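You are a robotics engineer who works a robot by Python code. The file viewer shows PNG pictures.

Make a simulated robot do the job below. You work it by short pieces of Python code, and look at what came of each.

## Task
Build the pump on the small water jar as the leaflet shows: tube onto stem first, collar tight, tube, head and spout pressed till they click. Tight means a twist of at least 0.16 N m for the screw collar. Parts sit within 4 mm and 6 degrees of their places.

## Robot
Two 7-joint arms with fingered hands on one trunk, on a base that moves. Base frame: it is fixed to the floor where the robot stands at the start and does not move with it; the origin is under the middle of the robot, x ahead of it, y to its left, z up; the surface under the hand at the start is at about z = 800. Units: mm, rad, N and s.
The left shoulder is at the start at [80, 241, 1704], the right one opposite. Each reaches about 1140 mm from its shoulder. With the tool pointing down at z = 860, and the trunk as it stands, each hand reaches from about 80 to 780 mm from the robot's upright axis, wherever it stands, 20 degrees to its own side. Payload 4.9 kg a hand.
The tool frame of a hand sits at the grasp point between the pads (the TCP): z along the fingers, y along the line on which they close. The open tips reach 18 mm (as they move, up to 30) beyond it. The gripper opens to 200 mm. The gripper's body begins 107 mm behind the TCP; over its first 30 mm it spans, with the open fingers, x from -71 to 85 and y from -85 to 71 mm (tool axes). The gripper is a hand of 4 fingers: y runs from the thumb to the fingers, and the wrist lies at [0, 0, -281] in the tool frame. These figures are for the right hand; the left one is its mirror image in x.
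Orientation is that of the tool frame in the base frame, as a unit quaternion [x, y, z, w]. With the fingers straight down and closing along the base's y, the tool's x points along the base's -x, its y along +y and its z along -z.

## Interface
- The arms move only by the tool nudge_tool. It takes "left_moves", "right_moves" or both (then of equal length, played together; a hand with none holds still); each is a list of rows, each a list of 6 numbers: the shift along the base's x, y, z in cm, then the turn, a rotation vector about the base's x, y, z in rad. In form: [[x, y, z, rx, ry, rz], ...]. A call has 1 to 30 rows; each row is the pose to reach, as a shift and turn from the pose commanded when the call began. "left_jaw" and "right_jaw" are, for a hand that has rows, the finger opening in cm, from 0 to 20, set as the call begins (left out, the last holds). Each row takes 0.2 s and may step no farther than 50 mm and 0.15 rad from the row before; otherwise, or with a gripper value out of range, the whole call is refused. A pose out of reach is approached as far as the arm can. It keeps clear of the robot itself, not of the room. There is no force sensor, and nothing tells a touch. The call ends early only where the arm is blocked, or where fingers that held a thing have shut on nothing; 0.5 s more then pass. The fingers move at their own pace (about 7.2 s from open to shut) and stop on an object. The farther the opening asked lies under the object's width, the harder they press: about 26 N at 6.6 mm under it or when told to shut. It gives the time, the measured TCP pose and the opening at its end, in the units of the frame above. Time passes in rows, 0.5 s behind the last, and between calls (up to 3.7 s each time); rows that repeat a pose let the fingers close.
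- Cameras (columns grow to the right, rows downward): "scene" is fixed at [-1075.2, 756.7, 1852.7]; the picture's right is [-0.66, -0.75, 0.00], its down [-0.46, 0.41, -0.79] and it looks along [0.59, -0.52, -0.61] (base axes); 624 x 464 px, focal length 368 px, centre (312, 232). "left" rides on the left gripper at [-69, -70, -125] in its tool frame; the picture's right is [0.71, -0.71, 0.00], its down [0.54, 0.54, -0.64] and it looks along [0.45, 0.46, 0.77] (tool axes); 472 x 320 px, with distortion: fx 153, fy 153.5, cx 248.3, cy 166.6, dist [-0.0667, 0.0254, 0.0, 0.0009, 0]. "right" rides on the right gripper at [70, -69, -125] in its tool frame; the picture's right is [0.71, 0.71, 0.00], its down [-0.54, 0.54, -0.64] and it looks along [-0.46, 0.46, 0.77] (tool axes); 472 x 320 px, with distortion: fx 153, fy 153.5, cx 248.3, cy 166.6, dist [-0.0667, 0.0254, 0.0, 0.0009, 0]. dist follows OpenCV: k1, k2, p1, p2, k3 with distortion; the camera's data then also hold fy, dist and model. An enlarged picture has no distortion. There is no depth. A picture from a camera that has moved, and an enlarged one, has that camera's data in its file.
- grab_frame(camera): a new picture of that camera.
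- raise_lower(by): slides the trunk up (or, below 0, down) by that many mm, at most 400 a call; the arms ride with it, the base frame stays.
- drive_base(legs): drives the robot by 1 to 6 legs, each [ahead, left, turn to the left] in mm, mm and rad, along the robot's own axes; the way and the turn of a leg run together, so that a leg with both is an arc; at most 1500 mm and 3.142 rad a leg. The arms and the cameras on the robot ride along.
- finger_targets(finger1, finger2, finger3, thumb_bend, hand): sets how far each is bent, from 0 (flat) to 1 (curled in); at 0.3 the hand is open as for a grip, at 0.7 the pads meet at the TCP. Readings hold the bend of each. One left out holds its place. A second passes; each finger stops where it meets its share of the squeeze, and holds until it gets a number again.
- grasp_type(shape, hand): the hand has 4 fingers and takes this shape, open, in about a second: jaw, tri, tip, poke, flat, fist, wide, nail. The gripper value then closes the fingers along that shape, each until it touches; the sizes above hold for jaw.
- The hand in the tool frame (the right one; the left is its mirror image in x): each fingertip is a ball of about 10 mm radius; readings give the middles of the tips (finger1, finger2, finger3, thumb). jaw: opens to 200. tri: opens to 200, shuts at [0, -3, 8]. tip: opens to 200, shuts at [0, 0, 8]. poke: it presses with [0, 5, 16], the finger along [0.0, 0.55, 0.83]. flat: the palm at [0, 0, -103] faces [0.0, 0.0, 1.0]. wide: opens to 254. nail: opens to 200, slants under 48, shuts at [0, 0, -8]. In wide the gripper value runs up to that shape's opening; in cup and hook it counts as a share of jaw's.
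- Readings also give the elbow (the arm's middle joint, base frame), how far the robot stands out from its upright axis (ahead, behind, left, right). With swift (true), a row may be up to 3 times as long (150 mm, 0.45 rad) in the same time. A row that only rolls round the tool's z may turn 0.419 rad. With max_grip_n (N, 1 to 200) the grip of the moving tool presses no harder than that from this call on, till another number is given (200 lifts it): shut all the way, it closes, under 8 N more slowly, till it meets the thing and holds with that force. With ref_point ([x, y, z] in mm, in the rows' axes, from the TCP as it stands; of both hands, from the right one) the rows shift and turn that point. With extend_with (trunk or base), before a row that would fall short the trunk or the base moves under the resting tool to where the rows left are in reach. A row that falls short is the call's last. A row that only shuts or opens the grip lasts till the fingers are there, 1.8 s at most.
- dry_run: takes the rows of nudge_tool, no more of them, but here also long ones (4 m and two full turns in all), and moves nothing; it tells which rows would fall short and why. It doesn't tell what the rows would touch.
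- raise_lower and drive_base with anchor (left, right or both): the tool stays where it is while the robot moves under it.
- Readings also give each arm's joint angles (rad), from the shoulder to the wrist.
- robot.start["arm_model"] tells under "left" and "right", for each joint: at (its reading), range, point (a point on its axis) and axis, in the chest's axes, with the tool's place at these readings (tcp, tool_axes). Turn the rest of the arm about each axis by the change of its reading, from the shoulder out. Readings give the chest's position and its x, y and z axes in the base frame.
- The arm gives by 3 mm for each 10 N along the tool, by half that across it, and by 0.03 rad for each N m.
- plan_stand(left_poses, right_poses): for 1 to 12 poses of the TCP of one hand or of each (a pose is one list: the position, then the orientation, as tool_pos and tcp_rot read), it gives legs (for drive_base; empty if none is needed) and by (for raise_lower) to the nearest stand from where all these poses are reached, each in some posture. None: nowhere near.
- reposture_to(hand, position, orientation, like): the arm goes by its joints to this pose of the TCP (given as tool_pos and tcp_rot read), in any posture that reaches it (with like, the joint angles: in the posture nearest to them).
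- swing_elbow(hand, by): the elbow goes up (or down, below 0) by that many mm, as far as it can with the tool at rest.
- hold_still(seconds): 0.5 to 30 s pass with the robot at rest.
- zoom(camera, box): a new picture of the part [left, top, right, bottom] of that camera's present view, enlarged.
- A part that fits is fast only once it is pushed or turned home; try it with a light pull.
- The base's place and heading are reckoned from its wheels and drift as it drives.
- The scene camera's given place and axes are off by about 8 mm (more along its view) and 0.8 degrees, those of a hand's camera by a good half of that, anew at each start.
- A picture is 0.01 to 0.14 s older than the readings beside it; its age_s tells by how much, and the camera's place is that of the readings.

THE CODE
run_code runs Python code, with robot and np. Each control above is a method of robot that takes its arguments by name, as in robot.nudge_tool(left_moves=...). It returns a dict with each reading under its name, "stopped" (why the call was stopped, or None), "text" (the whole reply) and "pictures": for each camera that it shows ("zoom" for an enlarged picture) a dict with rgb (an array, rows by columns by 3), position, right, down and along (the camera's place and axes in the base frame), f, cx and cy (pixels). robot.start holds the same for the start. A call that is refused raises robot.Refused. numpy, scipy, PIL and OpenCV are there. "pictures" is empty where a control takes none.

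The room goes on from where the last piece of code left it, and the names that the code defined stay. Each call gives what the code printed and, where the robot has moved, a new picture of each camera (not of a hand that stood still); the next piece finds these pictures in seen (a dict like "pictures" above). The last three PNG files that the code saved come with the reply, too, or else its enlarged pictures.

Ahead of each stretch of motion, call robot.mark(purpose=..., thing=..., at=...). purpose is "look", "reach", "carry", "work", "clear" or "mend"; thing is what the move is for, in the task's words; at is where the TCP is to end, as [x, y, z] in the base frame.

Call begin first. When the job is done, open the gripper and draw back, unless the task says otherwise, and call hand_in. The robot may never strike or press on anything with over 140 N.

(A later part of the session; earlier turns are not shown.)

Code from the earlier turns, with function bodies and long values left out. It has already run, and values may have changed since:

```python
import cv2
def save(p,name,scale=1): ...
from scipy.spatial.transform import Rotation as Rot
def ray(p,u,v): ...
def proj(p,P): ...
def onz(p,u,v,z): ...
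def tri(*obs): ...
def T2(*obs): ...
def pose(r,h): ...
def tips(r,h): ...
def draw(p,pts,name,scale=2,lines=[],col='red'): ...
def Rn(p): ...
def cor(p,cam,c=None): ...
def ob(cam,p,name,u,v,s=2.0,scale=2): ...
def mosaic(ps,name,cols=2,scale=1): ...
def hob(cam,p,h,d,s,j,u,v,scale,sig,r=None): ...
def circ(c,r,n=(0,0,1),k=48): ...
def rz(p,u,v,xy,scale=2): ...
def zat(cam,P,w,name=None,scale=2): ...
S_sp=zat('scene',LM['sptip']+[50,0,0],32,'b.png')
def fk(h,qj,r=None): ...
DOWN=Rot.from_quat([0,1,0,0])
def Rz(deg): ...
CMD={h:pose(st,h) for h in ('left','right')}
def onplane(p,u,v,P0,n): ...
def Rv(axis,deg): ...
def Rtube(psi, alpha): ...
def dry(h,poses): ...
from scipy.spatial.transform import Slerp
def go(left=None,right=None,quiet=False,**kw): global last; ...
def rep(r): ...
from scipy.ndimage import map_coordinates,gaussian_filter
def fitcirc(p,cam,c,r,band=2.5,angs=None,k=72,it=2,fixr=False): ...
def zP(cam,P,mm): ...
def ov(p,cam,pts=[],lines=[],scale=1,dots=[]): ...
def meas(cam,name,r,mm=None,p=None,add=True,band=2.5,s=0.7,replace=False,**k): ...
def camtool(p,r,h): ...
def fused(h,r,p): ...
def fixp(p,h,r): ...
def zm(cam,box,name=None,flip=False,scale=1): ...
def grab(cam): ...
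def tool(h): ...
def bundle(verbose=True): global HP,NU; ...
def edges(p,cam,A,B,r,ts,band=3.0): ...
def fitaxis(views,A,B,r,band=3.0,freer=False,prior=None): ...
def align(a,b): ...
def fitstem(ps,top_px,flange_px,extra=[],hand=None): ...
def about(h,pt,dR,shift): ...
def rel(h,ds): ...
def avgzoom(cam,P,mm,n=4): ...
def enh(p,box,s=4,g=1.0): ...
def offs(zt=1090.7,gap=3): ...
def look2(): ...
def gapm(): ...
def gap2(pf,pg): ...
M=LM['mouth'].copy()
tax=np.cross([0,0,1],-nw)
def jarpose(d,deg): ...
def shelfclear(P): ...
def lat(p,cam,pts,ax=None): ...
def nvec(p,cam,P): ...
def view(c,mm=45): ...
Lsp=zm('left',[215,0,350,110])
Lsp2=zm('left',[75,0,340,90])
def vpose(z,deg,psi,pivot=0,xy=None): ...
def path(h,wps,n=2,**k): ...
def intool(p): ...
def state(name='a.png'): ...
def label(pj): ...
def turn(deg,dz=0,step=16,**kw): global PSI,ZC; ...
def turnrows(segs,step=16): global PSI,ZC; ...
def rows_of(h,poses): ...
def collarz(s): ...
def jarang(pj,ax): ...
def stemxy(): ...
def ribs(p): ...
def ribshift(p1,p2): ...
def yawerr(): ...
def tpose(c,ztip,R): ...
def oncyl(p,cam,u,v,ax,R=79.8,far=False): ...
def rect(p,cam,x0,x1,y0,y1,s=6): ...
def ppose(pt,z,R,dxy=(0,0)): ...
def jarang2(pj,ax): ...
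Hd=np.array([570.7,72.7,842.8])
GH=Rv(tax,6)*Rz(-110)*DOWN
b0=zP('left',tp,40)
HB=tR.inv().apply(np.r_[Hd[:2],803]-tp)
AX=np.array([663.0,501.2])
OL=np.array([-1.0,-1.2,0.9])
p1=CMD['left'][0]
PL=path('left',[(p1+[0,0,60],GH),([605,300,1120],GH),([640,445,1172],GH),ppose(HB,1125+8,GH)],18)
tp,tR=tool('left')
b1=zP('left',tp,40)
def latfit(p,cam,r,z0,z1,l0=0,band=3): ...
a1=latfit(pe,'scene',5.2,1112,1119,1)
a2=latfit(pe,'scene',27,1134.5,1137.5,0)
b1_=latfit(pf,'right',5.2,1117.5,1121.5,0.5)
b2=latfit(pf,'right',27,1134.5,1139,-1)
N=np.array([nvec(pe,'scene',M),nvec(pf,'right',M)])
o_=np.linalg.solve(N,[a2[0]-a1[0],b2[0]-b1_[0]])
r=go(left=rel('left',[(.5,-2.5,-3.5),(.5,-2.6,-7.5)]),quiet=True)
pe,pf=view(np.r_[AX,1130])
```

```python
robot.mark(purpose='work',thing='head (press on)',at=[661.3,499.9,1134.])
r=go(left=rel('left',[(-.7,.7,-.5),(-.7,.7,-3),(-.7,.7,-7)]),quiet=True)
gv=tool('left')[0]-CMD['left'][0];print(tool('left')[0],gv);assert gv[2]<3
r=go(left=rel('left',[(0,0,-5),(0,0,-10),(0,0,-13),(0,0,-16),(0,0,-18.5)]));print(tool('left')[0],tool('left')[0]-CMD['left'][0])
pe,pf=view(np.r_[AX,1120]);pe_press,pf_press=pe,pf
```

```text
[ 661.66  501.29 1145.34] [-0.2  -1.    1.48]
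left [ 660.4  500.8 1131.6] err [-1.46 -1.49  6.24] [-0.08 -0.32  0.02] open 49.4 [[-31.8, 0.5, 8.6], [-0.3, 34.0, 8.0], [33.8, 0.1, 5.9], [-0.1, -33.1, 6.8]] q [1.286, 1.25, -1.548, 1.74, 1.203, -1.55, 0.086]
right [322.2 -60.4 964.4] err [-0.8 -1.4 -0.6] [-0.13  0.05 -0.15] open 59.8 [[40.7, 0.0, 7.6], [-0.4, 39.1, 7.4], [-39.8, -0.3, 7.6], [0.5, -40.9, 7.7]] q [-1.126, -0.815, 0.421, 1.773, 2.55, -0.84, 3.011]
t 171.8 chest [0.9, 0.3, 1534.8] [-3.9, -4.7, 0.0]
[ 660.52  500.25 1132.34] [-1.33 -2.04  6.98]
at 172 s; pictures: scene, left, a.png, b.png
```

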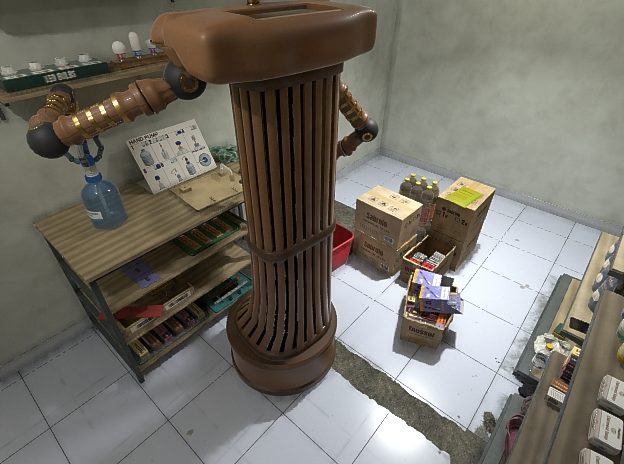

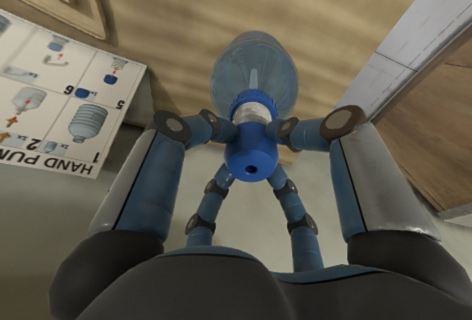

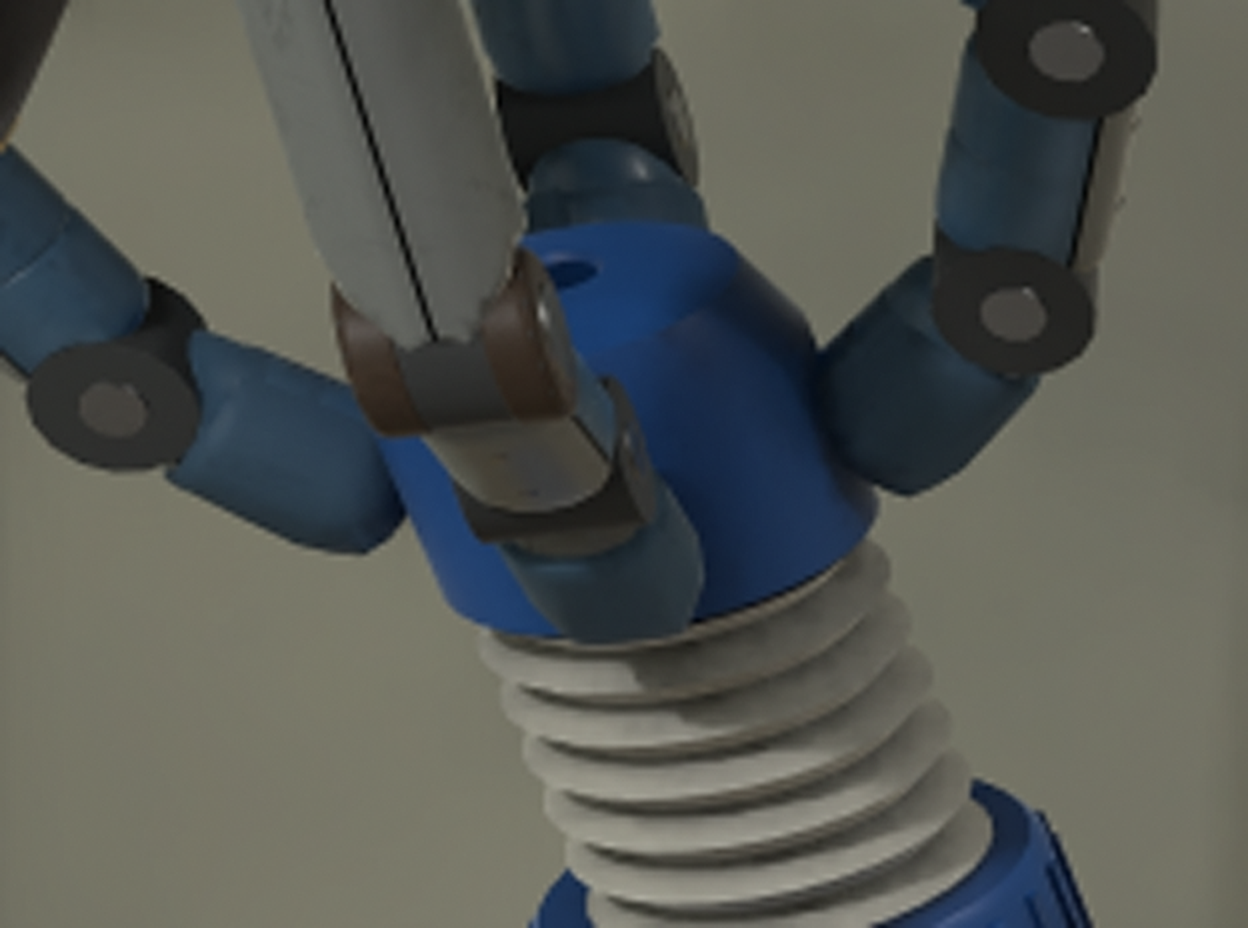

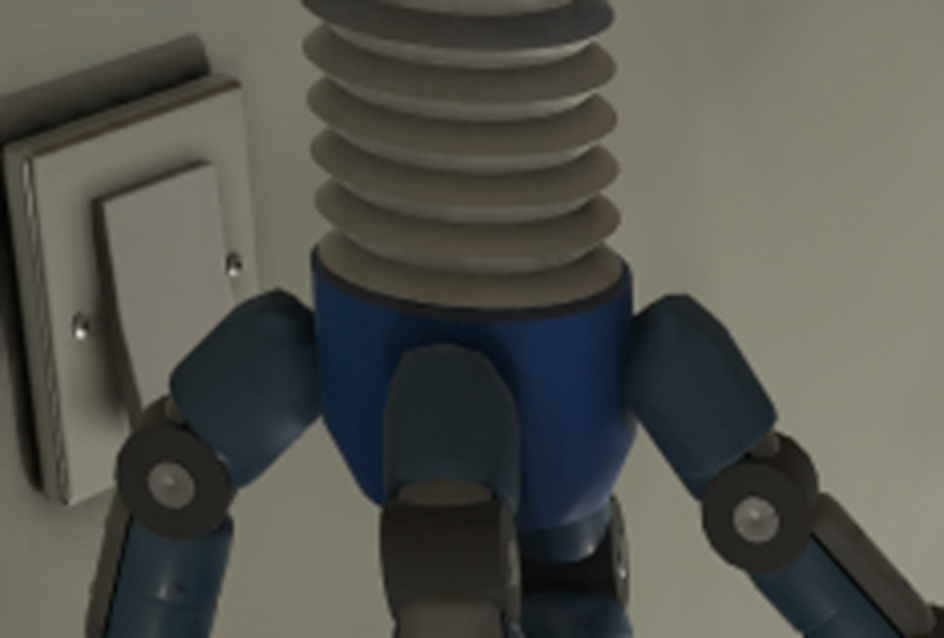

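```python
def band(pf):
    q=cor(pf,'right');c=np.r_[AX,0];d=q['position'][:2]-AX;d/=np.linalg.norm(d);zs=np.arange(1100,1114,0.05);g=gaussian_filter(pf['rgb'].astype(float),(.5,.5,0));v=0
    for a in np.radians(np.arange(-30,31,4)):
        e=np.array([d[0]*np.cos(a)-d[1]*np.sin(a),d[0]*np.sin(a)+d[1]*np.cos(a)]);uv=proj(q,np.c_[np.tile(AX+26*e,(len(zs),1)),zs])
        v=v+np.stack([map_coordinates(g[...,j],[uv[:,1]-.5,uv[:,0]-.5],order=1) for j in range(3)],1)
    v=gaussian_filter(v,(3,0));i=np.argmin(np.gradient(v[:,0])[100:])+100;j=np.argmax(np.gradient(v[:,2]-v[:,0])[i+12:])+i+12;return round(zs[i],2),round(zs[j],2),round(zs[j]-zs[i],2)
print('19N',band(pf_press))
r=go(left=rel('left',[(0,0,-1.5),(0,0,-3)]),quiet=True);print(tool('left')[0],tool('left')[0]-CMD['left'][0])
pe2,pf2=view(np.r_[AX,1120]);print('29N',band(pf2))
robot.mark(purpose='work',thing='head (light pull)',at=[660.5,500.3,1135.])
r=go(left=rel('left',[(0,0,5),(0,0,10),(0,0,13)]),quiet=True);print(tool('left')[0],tool('left')[0]-CMD['left'][0])
pe3,pf3=view(np.r_[AX,1120]);print('pull',band(pf3))
mosaic([pe2,pe3,ov(pf2,'right',scale=1.32),ov(pf3,'right',scale=1.32)],'a.png');save(zP('scene',[662,502,930],140),'b.png')
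```

```text
19N (np.float64(1107.35), np.float64(1109.6), np.float64(2.25))
[ 660.49  500.31 1131.76] [-1.36 -1.98  9.4 ]
29N (np.float64(1107.2), np.float64(1109.25), np.float64(2.05))
[ 659.99  500.88 1135.45] [-1.82 -1.36  0.09]
pull (np.float64(1109.15), np.float64(1111.9), np.float64(2.75))
at 174 s; pictures: scene, a.png, b.png
```

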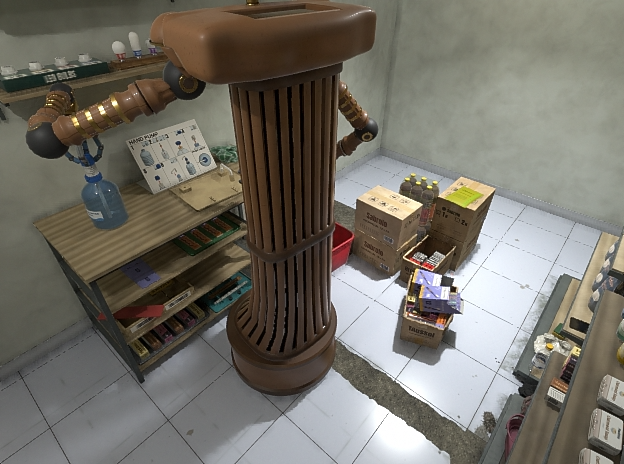

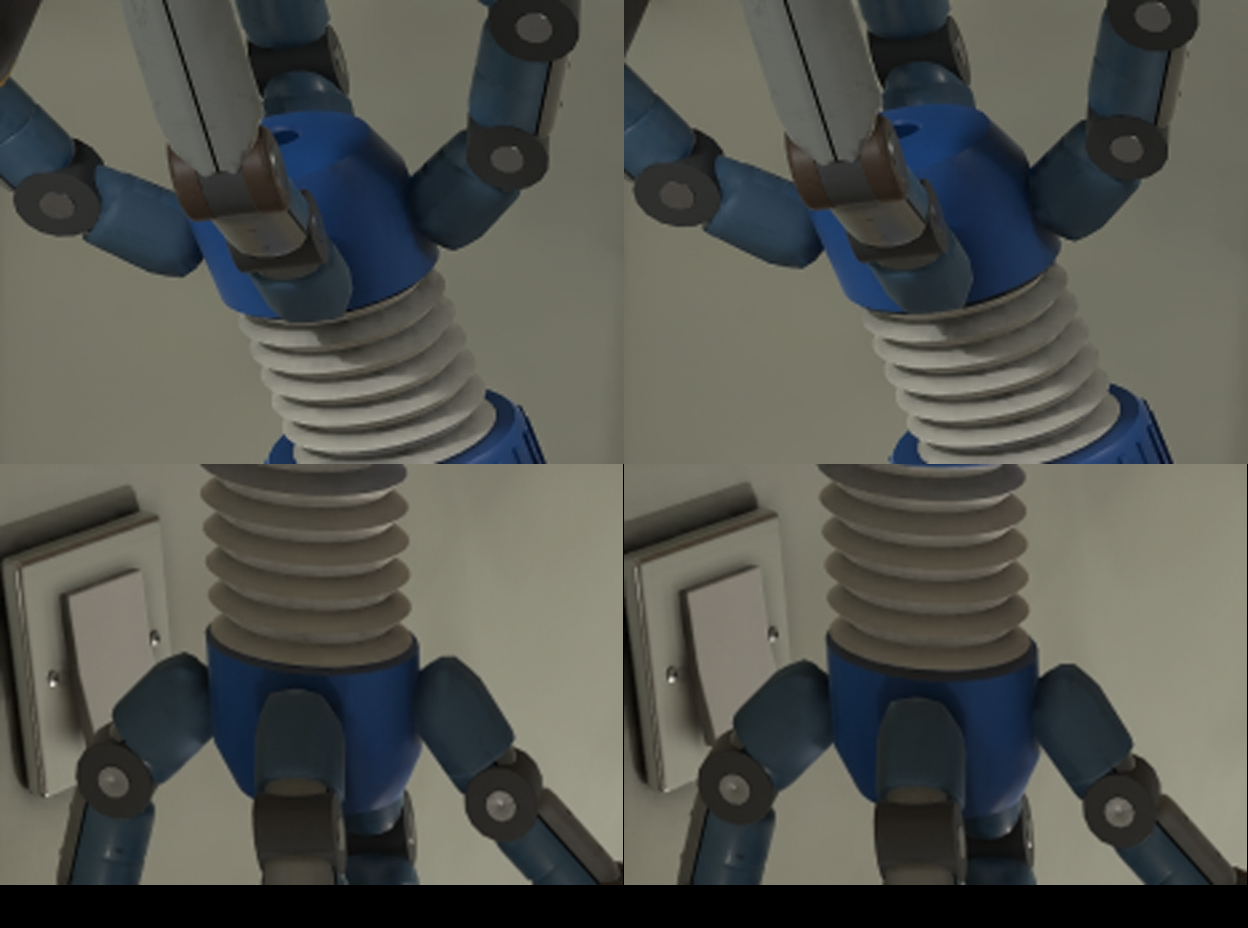

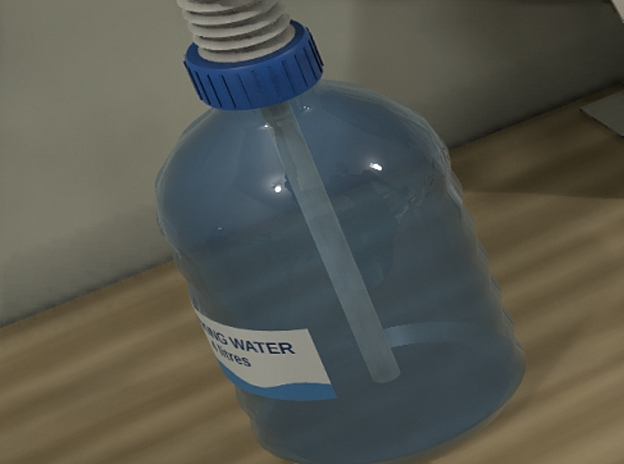

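```python
r=go(left=rel('left',[(0,0,3)]),quiet=True);print(tool('left')[0],tool('left')[0]-CMD['left'][0])
pe4,pf4=view(np.r_[AX,1120])
def shift(p1,p2,box):
    g=lambda p:cv2.resize(cv2.cvtColor(p['rgb'],cv2.COLOR_RGB2GRAY),None,fx=3,fy=3,interpolation=cv2.INTER_CUBIC).astype(np.float32)
    b=np.array(box)*3;m=cv2.matchTemplate(g(p2)[max(b[1]-60,0):b[3]+60,b[0]-60:b[2]+60],g(p1)[b[1]:b[3],b[0]:b[2]],cv2.TM_CCOEFF_NORMED);y,x=np.unravel_index(m.argmax(),m.shape);return round((x-60)/3,1),round((y-60)/3,1)
print('head px',shift(pe3,pe4,(300,100,400,170)),'collar px',shift(pe3,pe4,(470,385,550,440)))
mosaic([pe3,pe4],'a.png')
```

```text
[ 660.8   499.61 1138.25] [-1.01 -2.63 -0.21]
head px (np.float64(-3.0), np.float64(-9.0)) collar px (np.float64(-3.0), np.float64(-8.7))
at 175 s; pictures: scene, b.png, a.png
```

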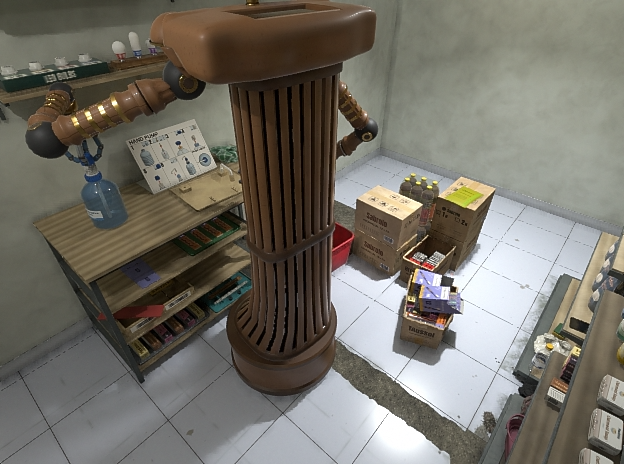

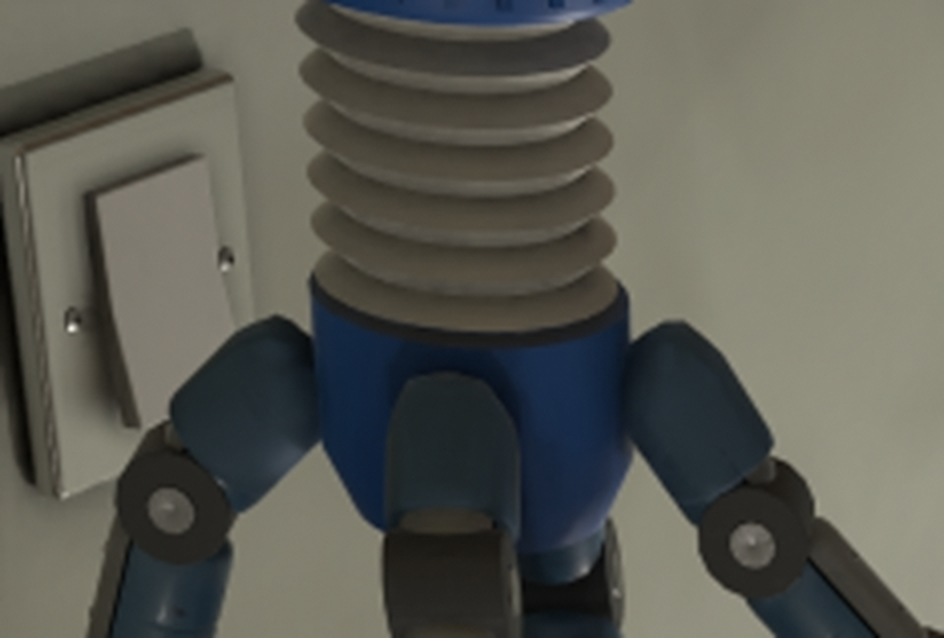

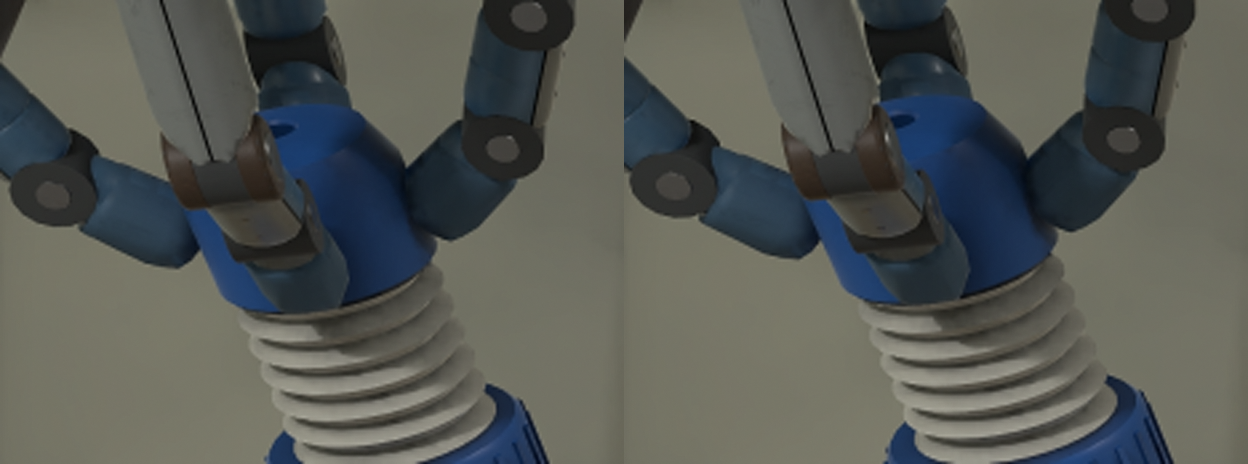

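```python
r=go(left=rel('left',[(0,0,-3.5),(0,0,-6.3)]),quiet=True);print(tool('left')[0],tool('left')[0]-CMD['left'][0])
qs=cor(S_sp,'scene');q2=cor(Lsp2,'left')
o,d1=ray(q2,100,96.5);_,d2=ray(q2,400,96.5);n=np.cross(d1,d2)
A0=onplane(qs,520/2,270/2,o,n);B0=onplane(qs,680/2,368/2,o,n)
A,B,rr,e,ims=fitaxis([(S_sp,'scene',np.arange(0,50,2.)),(Lsp2,'left',np.arange(0,55,2.)),(Lsp,'left',np.arange(0,55,2.))],A0,B0,6,1.5,True);print(A,B,rr,e)
bd=(B-A);bd[2]=0;bd/=np.linalg.norm(bd);baz=np.degrees(np.arctan2(bd[1],bd[0]))%360;print(baz);nb=np.array([-bd[1],bd[0],0])
for nme,u,v in [('sleeve top',450,345),('sleeve bottom',467,448),('bend top',448,192),('tip',773,566)]: print(nme,onplane(qs,u/2,v/2,A,nb))
print('block',[onz(q2,u,v,823) for u,v in [(49,11),(171,11),(108,153),(203,153)]],[onz(qs,u/2,v/2,823) for u,v in [(315,455),(443,527),(620,455)]])
S2=avgzoom('scene',[680,-146,840],50,2);save(S2,'a.png',1)
```

```text
[ 660.11  500.25 1132.99] [-1.75 -2.03  0.93]
[ 680.63 -146.35  871.9 ] [ 631.09 -148.62  869.1 ] 5.726700485471203 0.18111580234219282
182.62195769481372
sleeve top [ 709.54 -145.03  844.74]
sleeve bottom [ 709.45 -145.03  823.86]
bend top [ 701.45 -145.4   878.31]
tip [ 609.5  -149.61  838.97]
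block [array([ 730.51, -164.  ,  823.  ]), array([ 691.07, -165.87,  823.  ]), array([ 729.74, -123.54,  823.  ]), array([ 689.47, -125.46,  823.  ])] [array([ 726.94, -123.65,  823.  ]), array([ 687.78, -126.96,  823.  ]), array([ 690.13, -165.25,  823.  ])]
at 175 s; pictures: scene, left, a.png
```

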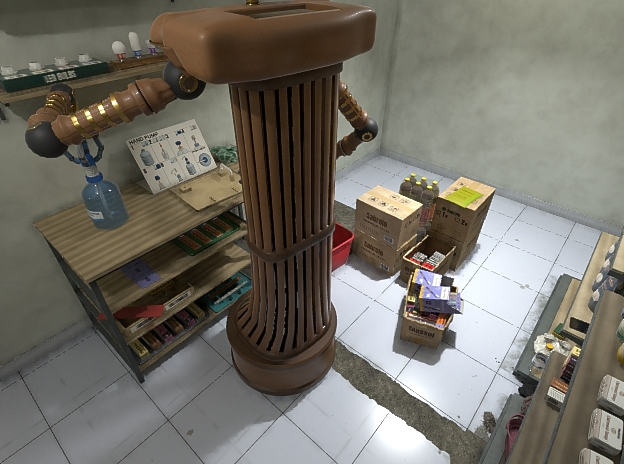

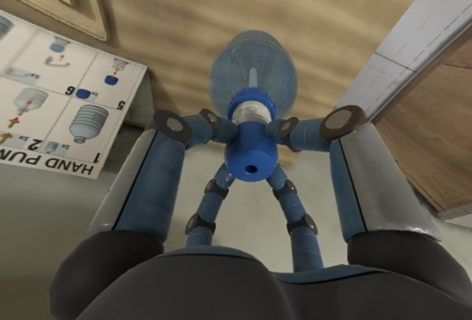

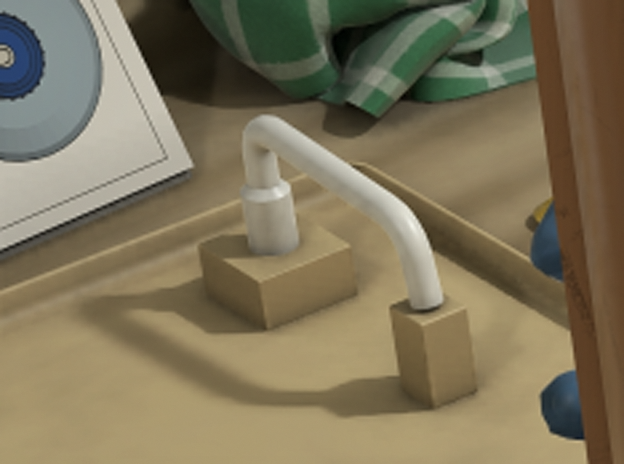

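```python
SP=np.array([709.7,-145.0,823.]);la=np.radians(228);GS=Rv([-np.sin(la),np.cos(la),0],7.5)*Rz(-132.4)*DOWN
OT=np.array([-1.4,-2.0,1.0]);p1=CMD['left'][0]
PL=path('left',[(p1+[0,0,50],GH),([640,380,1178],GH),([668,60,1060],Slerp([0,1],Rot.concatenate([GH,GS]))(0.7)),([703,-125,945],GS),tpose(SP,897,GS)],18)
print(len(PL),min(shelfclear(PL)),[p.round().tolist() for p,_ in PL[2:7]],dry('left',PL+[tpose(SP,837.5,GS)]))
assert 'every' in dry('left',PL+[tpose(SP,837.5,GS)])
robot.mark(purpose='clear',thing='head',at=[660.,500.,1183.])
r=go(left=[CMD['left']],left_jaw=6.8,quiet=True);assert r['left_opening']>64
robot.mark(purpose='reach',thing='spout',at=[709.7,-145.,845.])
r=go(left=PL);print(tool('left')[0]-CMD['left'][0])
p=zP('left',SP+[0,0,20],42);Sj=avgzoom('scene',M+[0,0,60],55,3);J1=avgzoom('scene',[662,502,900],100,3);print(jarang2(J1,AX))
ov(p,'left',[SP],[circ(SP,9),circ(SP+[0,0,21],9)],2).save('a.png');ov(Sj,'scene',[np.r_[AX,1149.5]],scale=2).save('b.png')
```

```text
28 31 [[662.0, 502.0, 1164.0], [662.0, 502.0, 1180.0], [661.0, 498.0, 1182.0], [655.0, 475.0, 1181.0], [646.0, 433.0, 1180.0]] every row is in reach
left [ 709.2 -143.8  904.3] err [-1.2  -0.02  0.37] [-0.42 -0.11 -0.1 ] open 69.3 [[-44.4, -0.6, 8.7], [-0.1, 43.6, 7.4], [42.6, 0.0, 7.9], [0.0, -44.1, 8.4]] q [-0.091, 1.065, -1.564, 0.942, 1.021, -1.323, 0.382]
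right [322.3 -62.7 964.9] err [-0.7 -3.7 -0.1] [-0.1  -0.06 -0.05] open 59.8 [[40.7, 0.0, 7.6], [-0.4, 39.1, 7.4], [-39.8, -0.3, 7.6], [0.5, -40.9, 7.7]] q [-1.124, -0.819, 0.417, 1.78, 2.55, -0.836, 3.011]
t 183.1 chest [5.8, -2.6, 1534.0] [-3.9, -4.7, 0.0]
[-0.82  0.83  0.08]
153.5
at 183 s; pictures: scene, left, a.png, b.png
```

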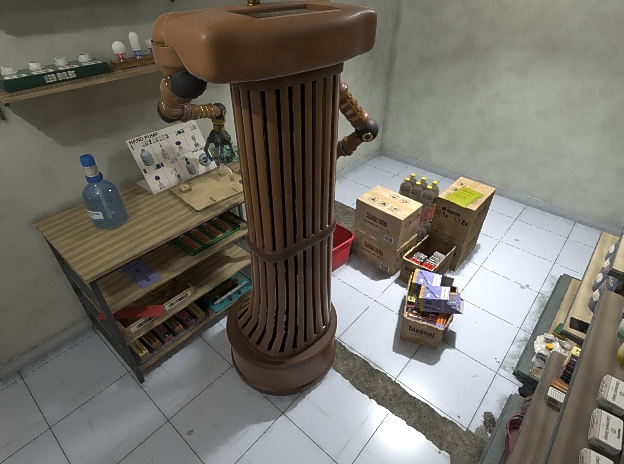

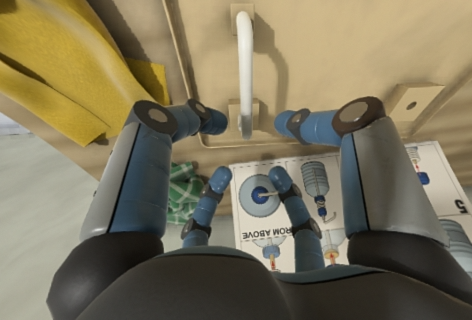

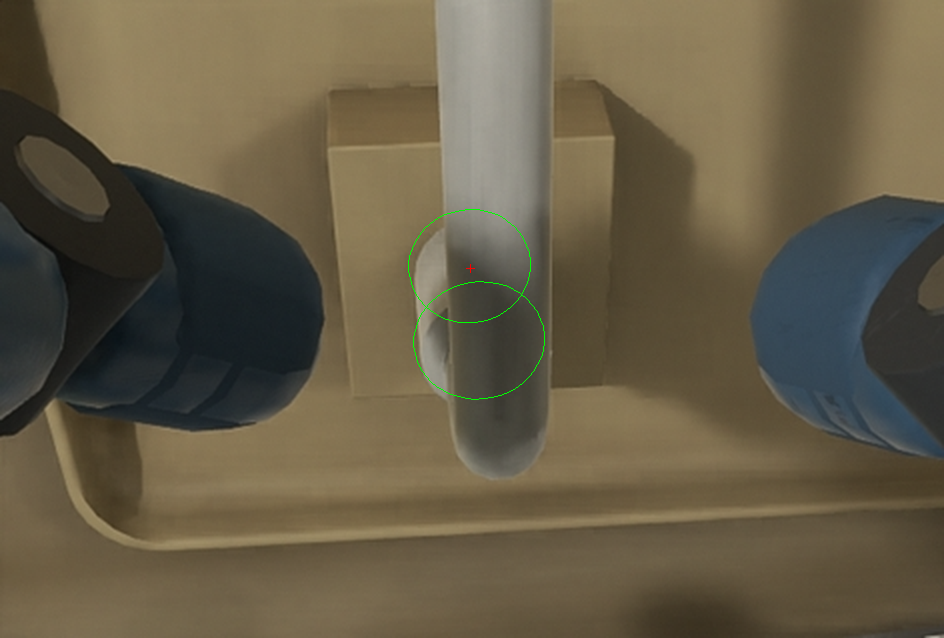

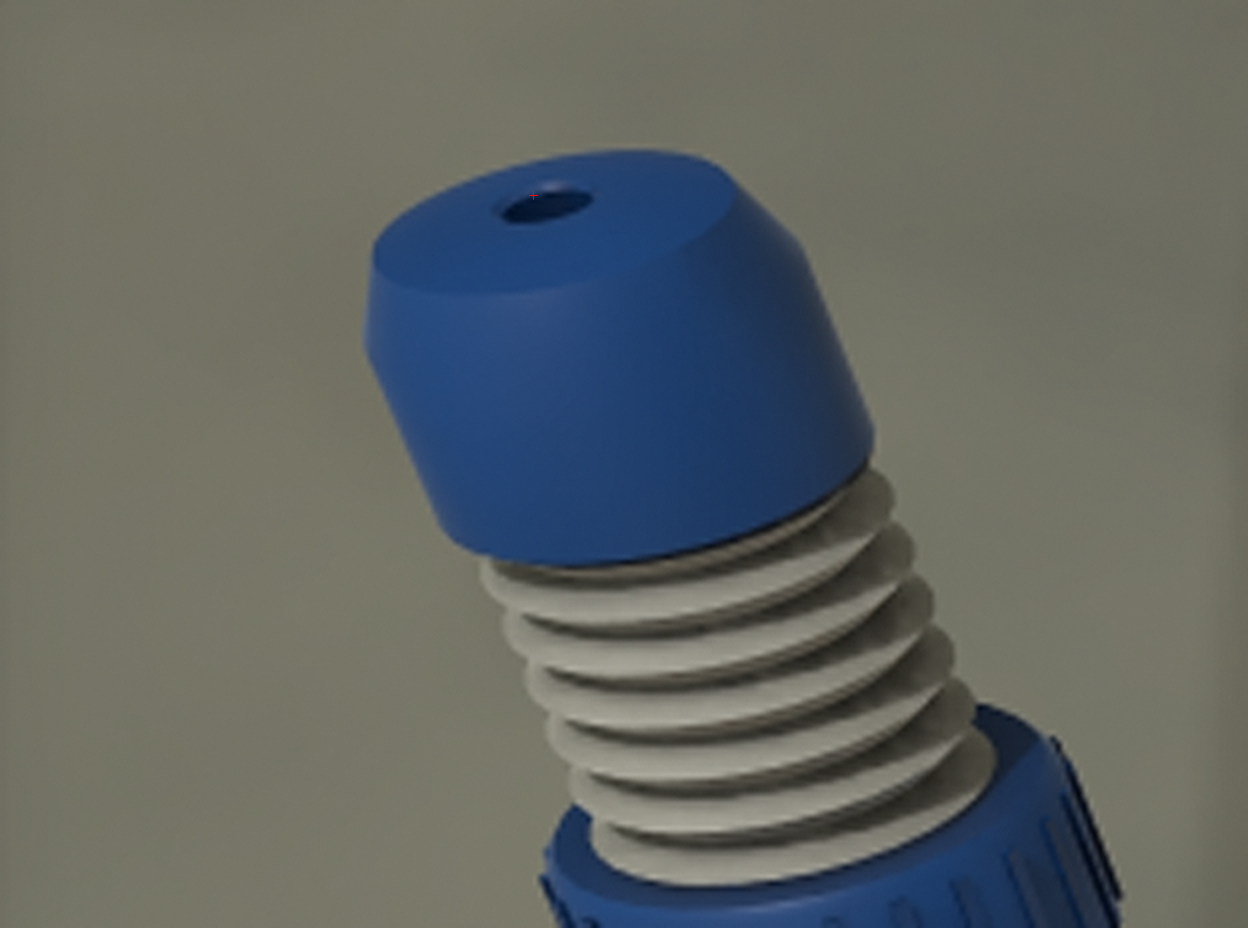

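```python
SP=np.array([709.9,-144.2,823.]);OT=np.array([-1.0,0.3,0.3])
r=go(left=path('left',[tpose(SP,837.8,GS)],5),left_jaw=3.8);tp,tR=tool('left');print(tp,tp+tR.apply([0,0,8]))
p=zP('left',SP+[0,0,20],42);s_=avgzoom('scene',SP+[-15,0,20],40,2)
ov(p,'left',[SP],[circ(SP,9),circ(SP+[0,0,21],9)],2).save('a.png');ov(s_,'scene',[tp+tR.apply([0,0,8])],scale=2).save('b.png')
```

```text
left [ 708.2 -145.3  845.6] err [-2.   -0.02  0.17] [-0.53 -0.14 -0.15] open 36.6 [[-23.4, -0.4, 6.6], [-0.6, 23.0, 6.2], [24.2, 0.1, 5.7], [0.4, -26.1, 6.8]] q [-0.199, 1.019, -1.559, 0.723, 1.044, -1.203, 0.304]
right [322.3 -62.8 964.8] err [-0.7 -3.8 -0.2] [-0.1  -0.06 -0.05] open 59.8 [[40.7, 0.0, 7.6], [-0.4, 39.1, 7.4], [-39.8, -0.3, 7.6], [0.5, -40.9, 7.7]] q [-1.124, -0.819, 0.417, 1.78, 2.548, -0.836, 3.011]
t 184.6 chest [5.6, -3.0, 1534.2] [-3.9, -4.7, 0.0]
[ 709.36 -145.22  846.38] [ 710.07 -144.51  838.44]
at 185 s; pictures: scene, left, a.png, b.png
```

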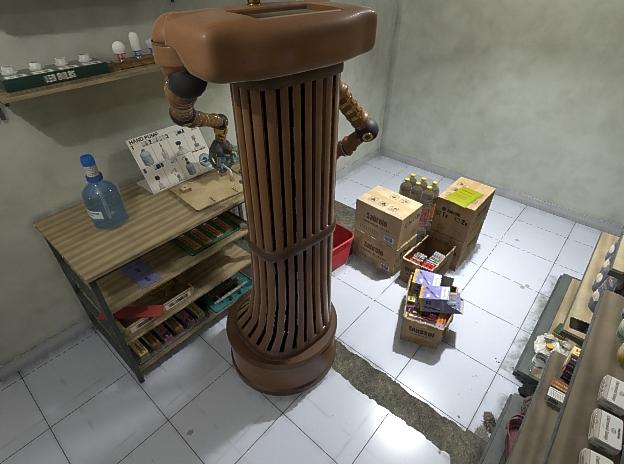

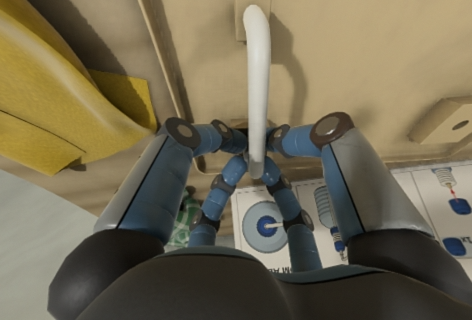

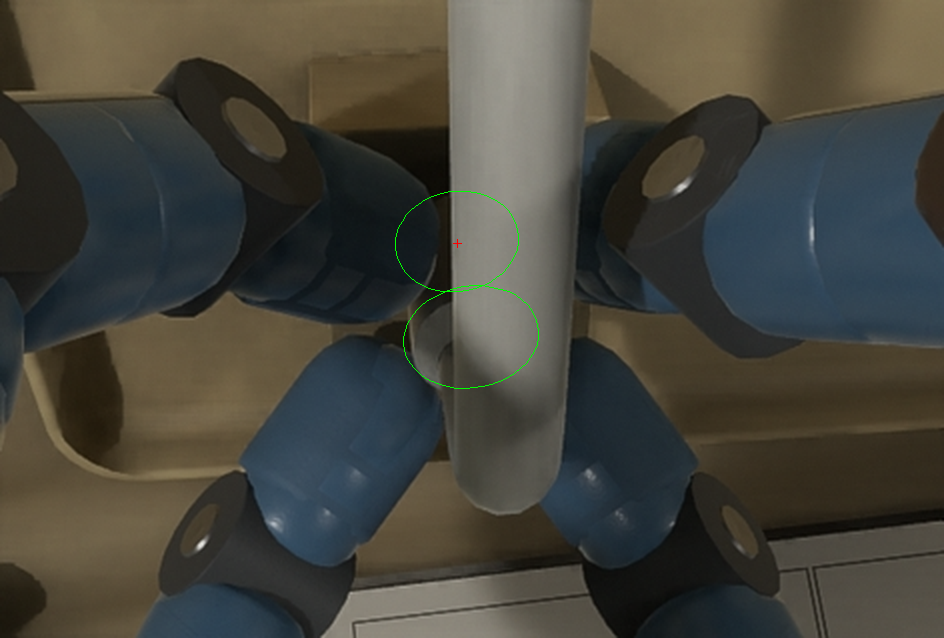

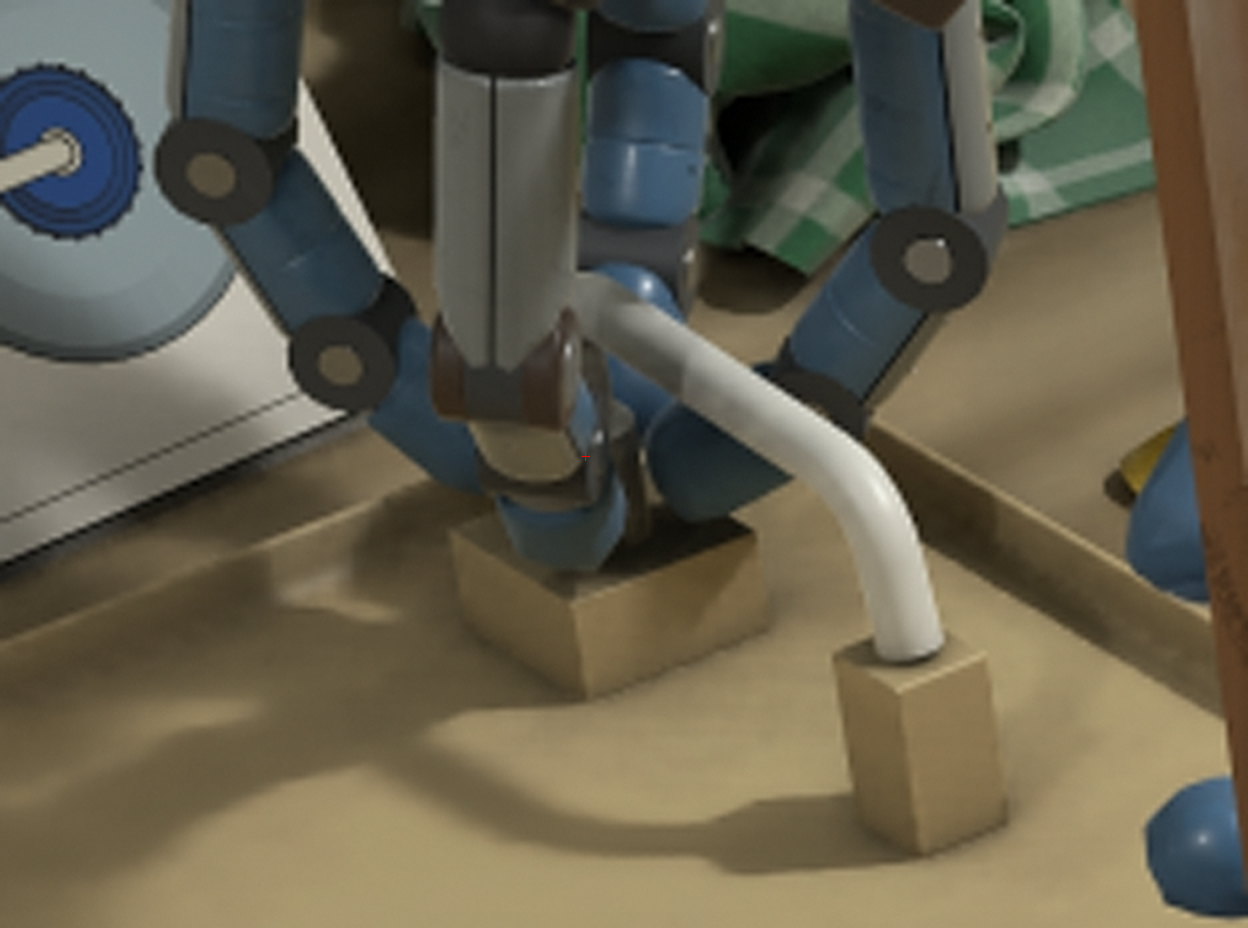

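```python
r=go(left=rel('left',[(0,0.3,-1.5)]*3),left_jaw=0,max_grip_n=200)
tp,tR=tool('left');SB=tR.inv().apply(SP-tp);print(SB);g0=grab('left')
p=zP('left',SP+[0,0,20],42);s_=avgzoom('scene',SP+[-15,0,20],40,2)
ov(p,'left',[SP],[circ(SP,9),circ(SP+[0,0,21],9)],2).save('a.png');ov(s_,'scene',[tp+tR.apply([0,0,8])],scale=2).save('b.png')
```

```text
left [ 707.9 -145.7  845.5] err [-2.3  -0.72  1.57] [-0.68 -0.08 -0.26] open 12.3 [[-17.2, 0.1, 8.8], [-0.5, 16.6, 8.5], [16.6, -0.2, 10.2], [0.5, -17.9, 8.3]] q [-0.199, 1.019, -1.557, 0.721, 1.044, -1.199, 0.302]
right [322.1 -62.8 964.9] err [-0.9 -3.8 -0.1] [-0.1  -0.06 -0.05] open 59.8 [[40.7, 0.0, 7.6], [-0.4, 39.1, 7.4], [-39.8, -0.3, 7.6], [0.5, -40.9, 7.7]] q [-1.124, -0.819, 0.419, 1.778, 2.55, -0.836, 3.011]
t 185.7 chest [4.3, -3.1, 1535.2] [-3.9, -4.7, 0.0]
[-0.92 -0.52 23.09]
at 186 s; pictures: scene, left, a.png, b.png
```

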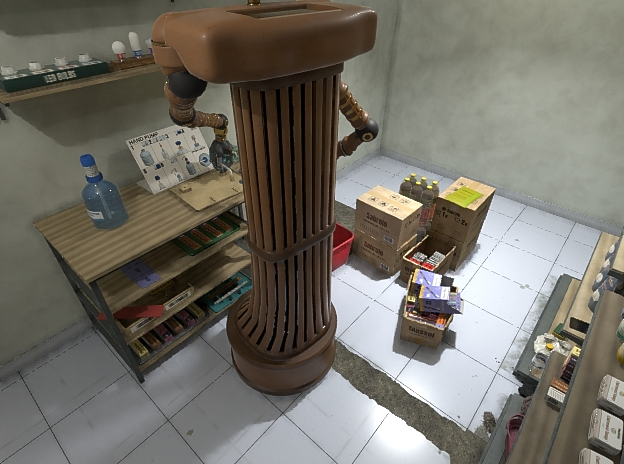

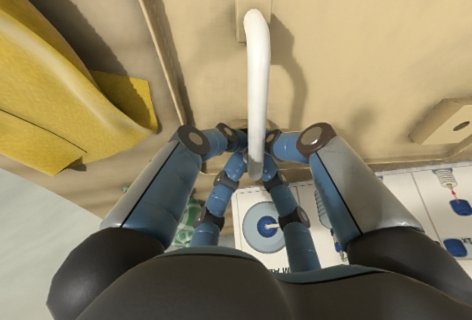

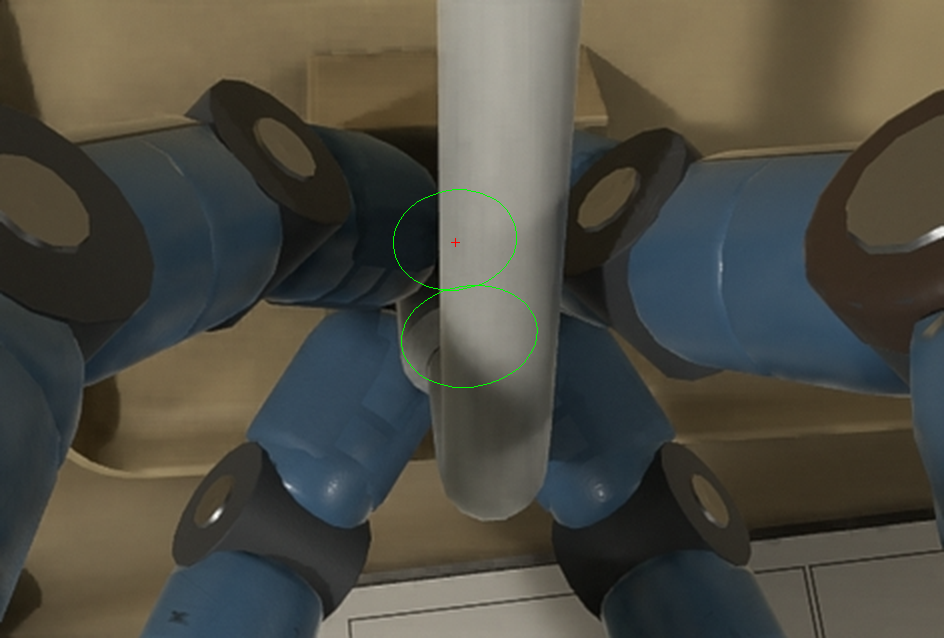

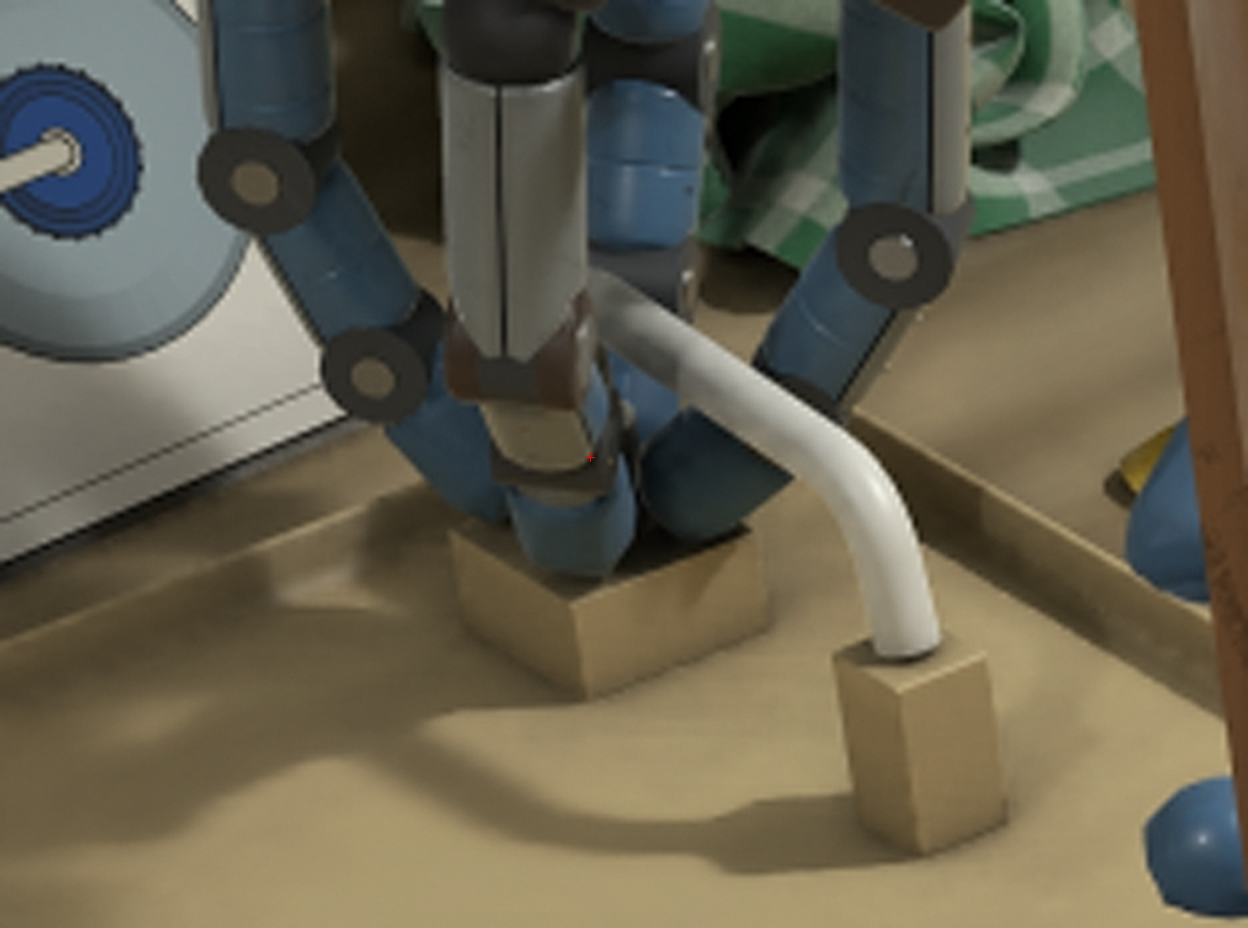

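```python
print(CMD['left'][0], CMD['left'][1].as_quat() if hasattr(CMD['left'][1],'as_quat') else CMD['left'][1])
print(tool('left'))
print(AX,OL,SB,M)
```

```text
[ 710.2  -144.98  843.93] [ 0.91  0.4   0.06 -0.03]
(array([ 708.84, -145.85,  846.03]), Rotation.from_matrix(array([[ 0.67,  0.74,  0.09],
                            [ 0.73, -0.68,  0.09],
                            [ 0.12,  0.01, -0.99]])))
[663.  501.2] [-1.  -1.2  0.9] [-0.92 -0.52 23.09] [ 662.51  502.51 1050.19]
at 186 s; pictures: none, as the robot has not moved
```

```python
from PIL import Image
g=robot.grab_frame(camera='scene')['pictures']['scene'];Image.fromarray(g['rgb']).resize((1248,928),Image.LANCZOS).save('s.png')
g=robot.grab_frame(camera='left')['pictures']['left'];Image.fromarray(g['rgb']).resize((1416,960),Image.LANCZOS).save('l.png')
r=robot.grab_frame(camera='right');g=r['pictures']['right'];Image.fromarray(g['rgb']).resize((1416,960),Image.LANCZOS).save('r.png')
print(r['text'])
```

```text
taken
at 186 s; pictures: s.png, l.png, r.png
```

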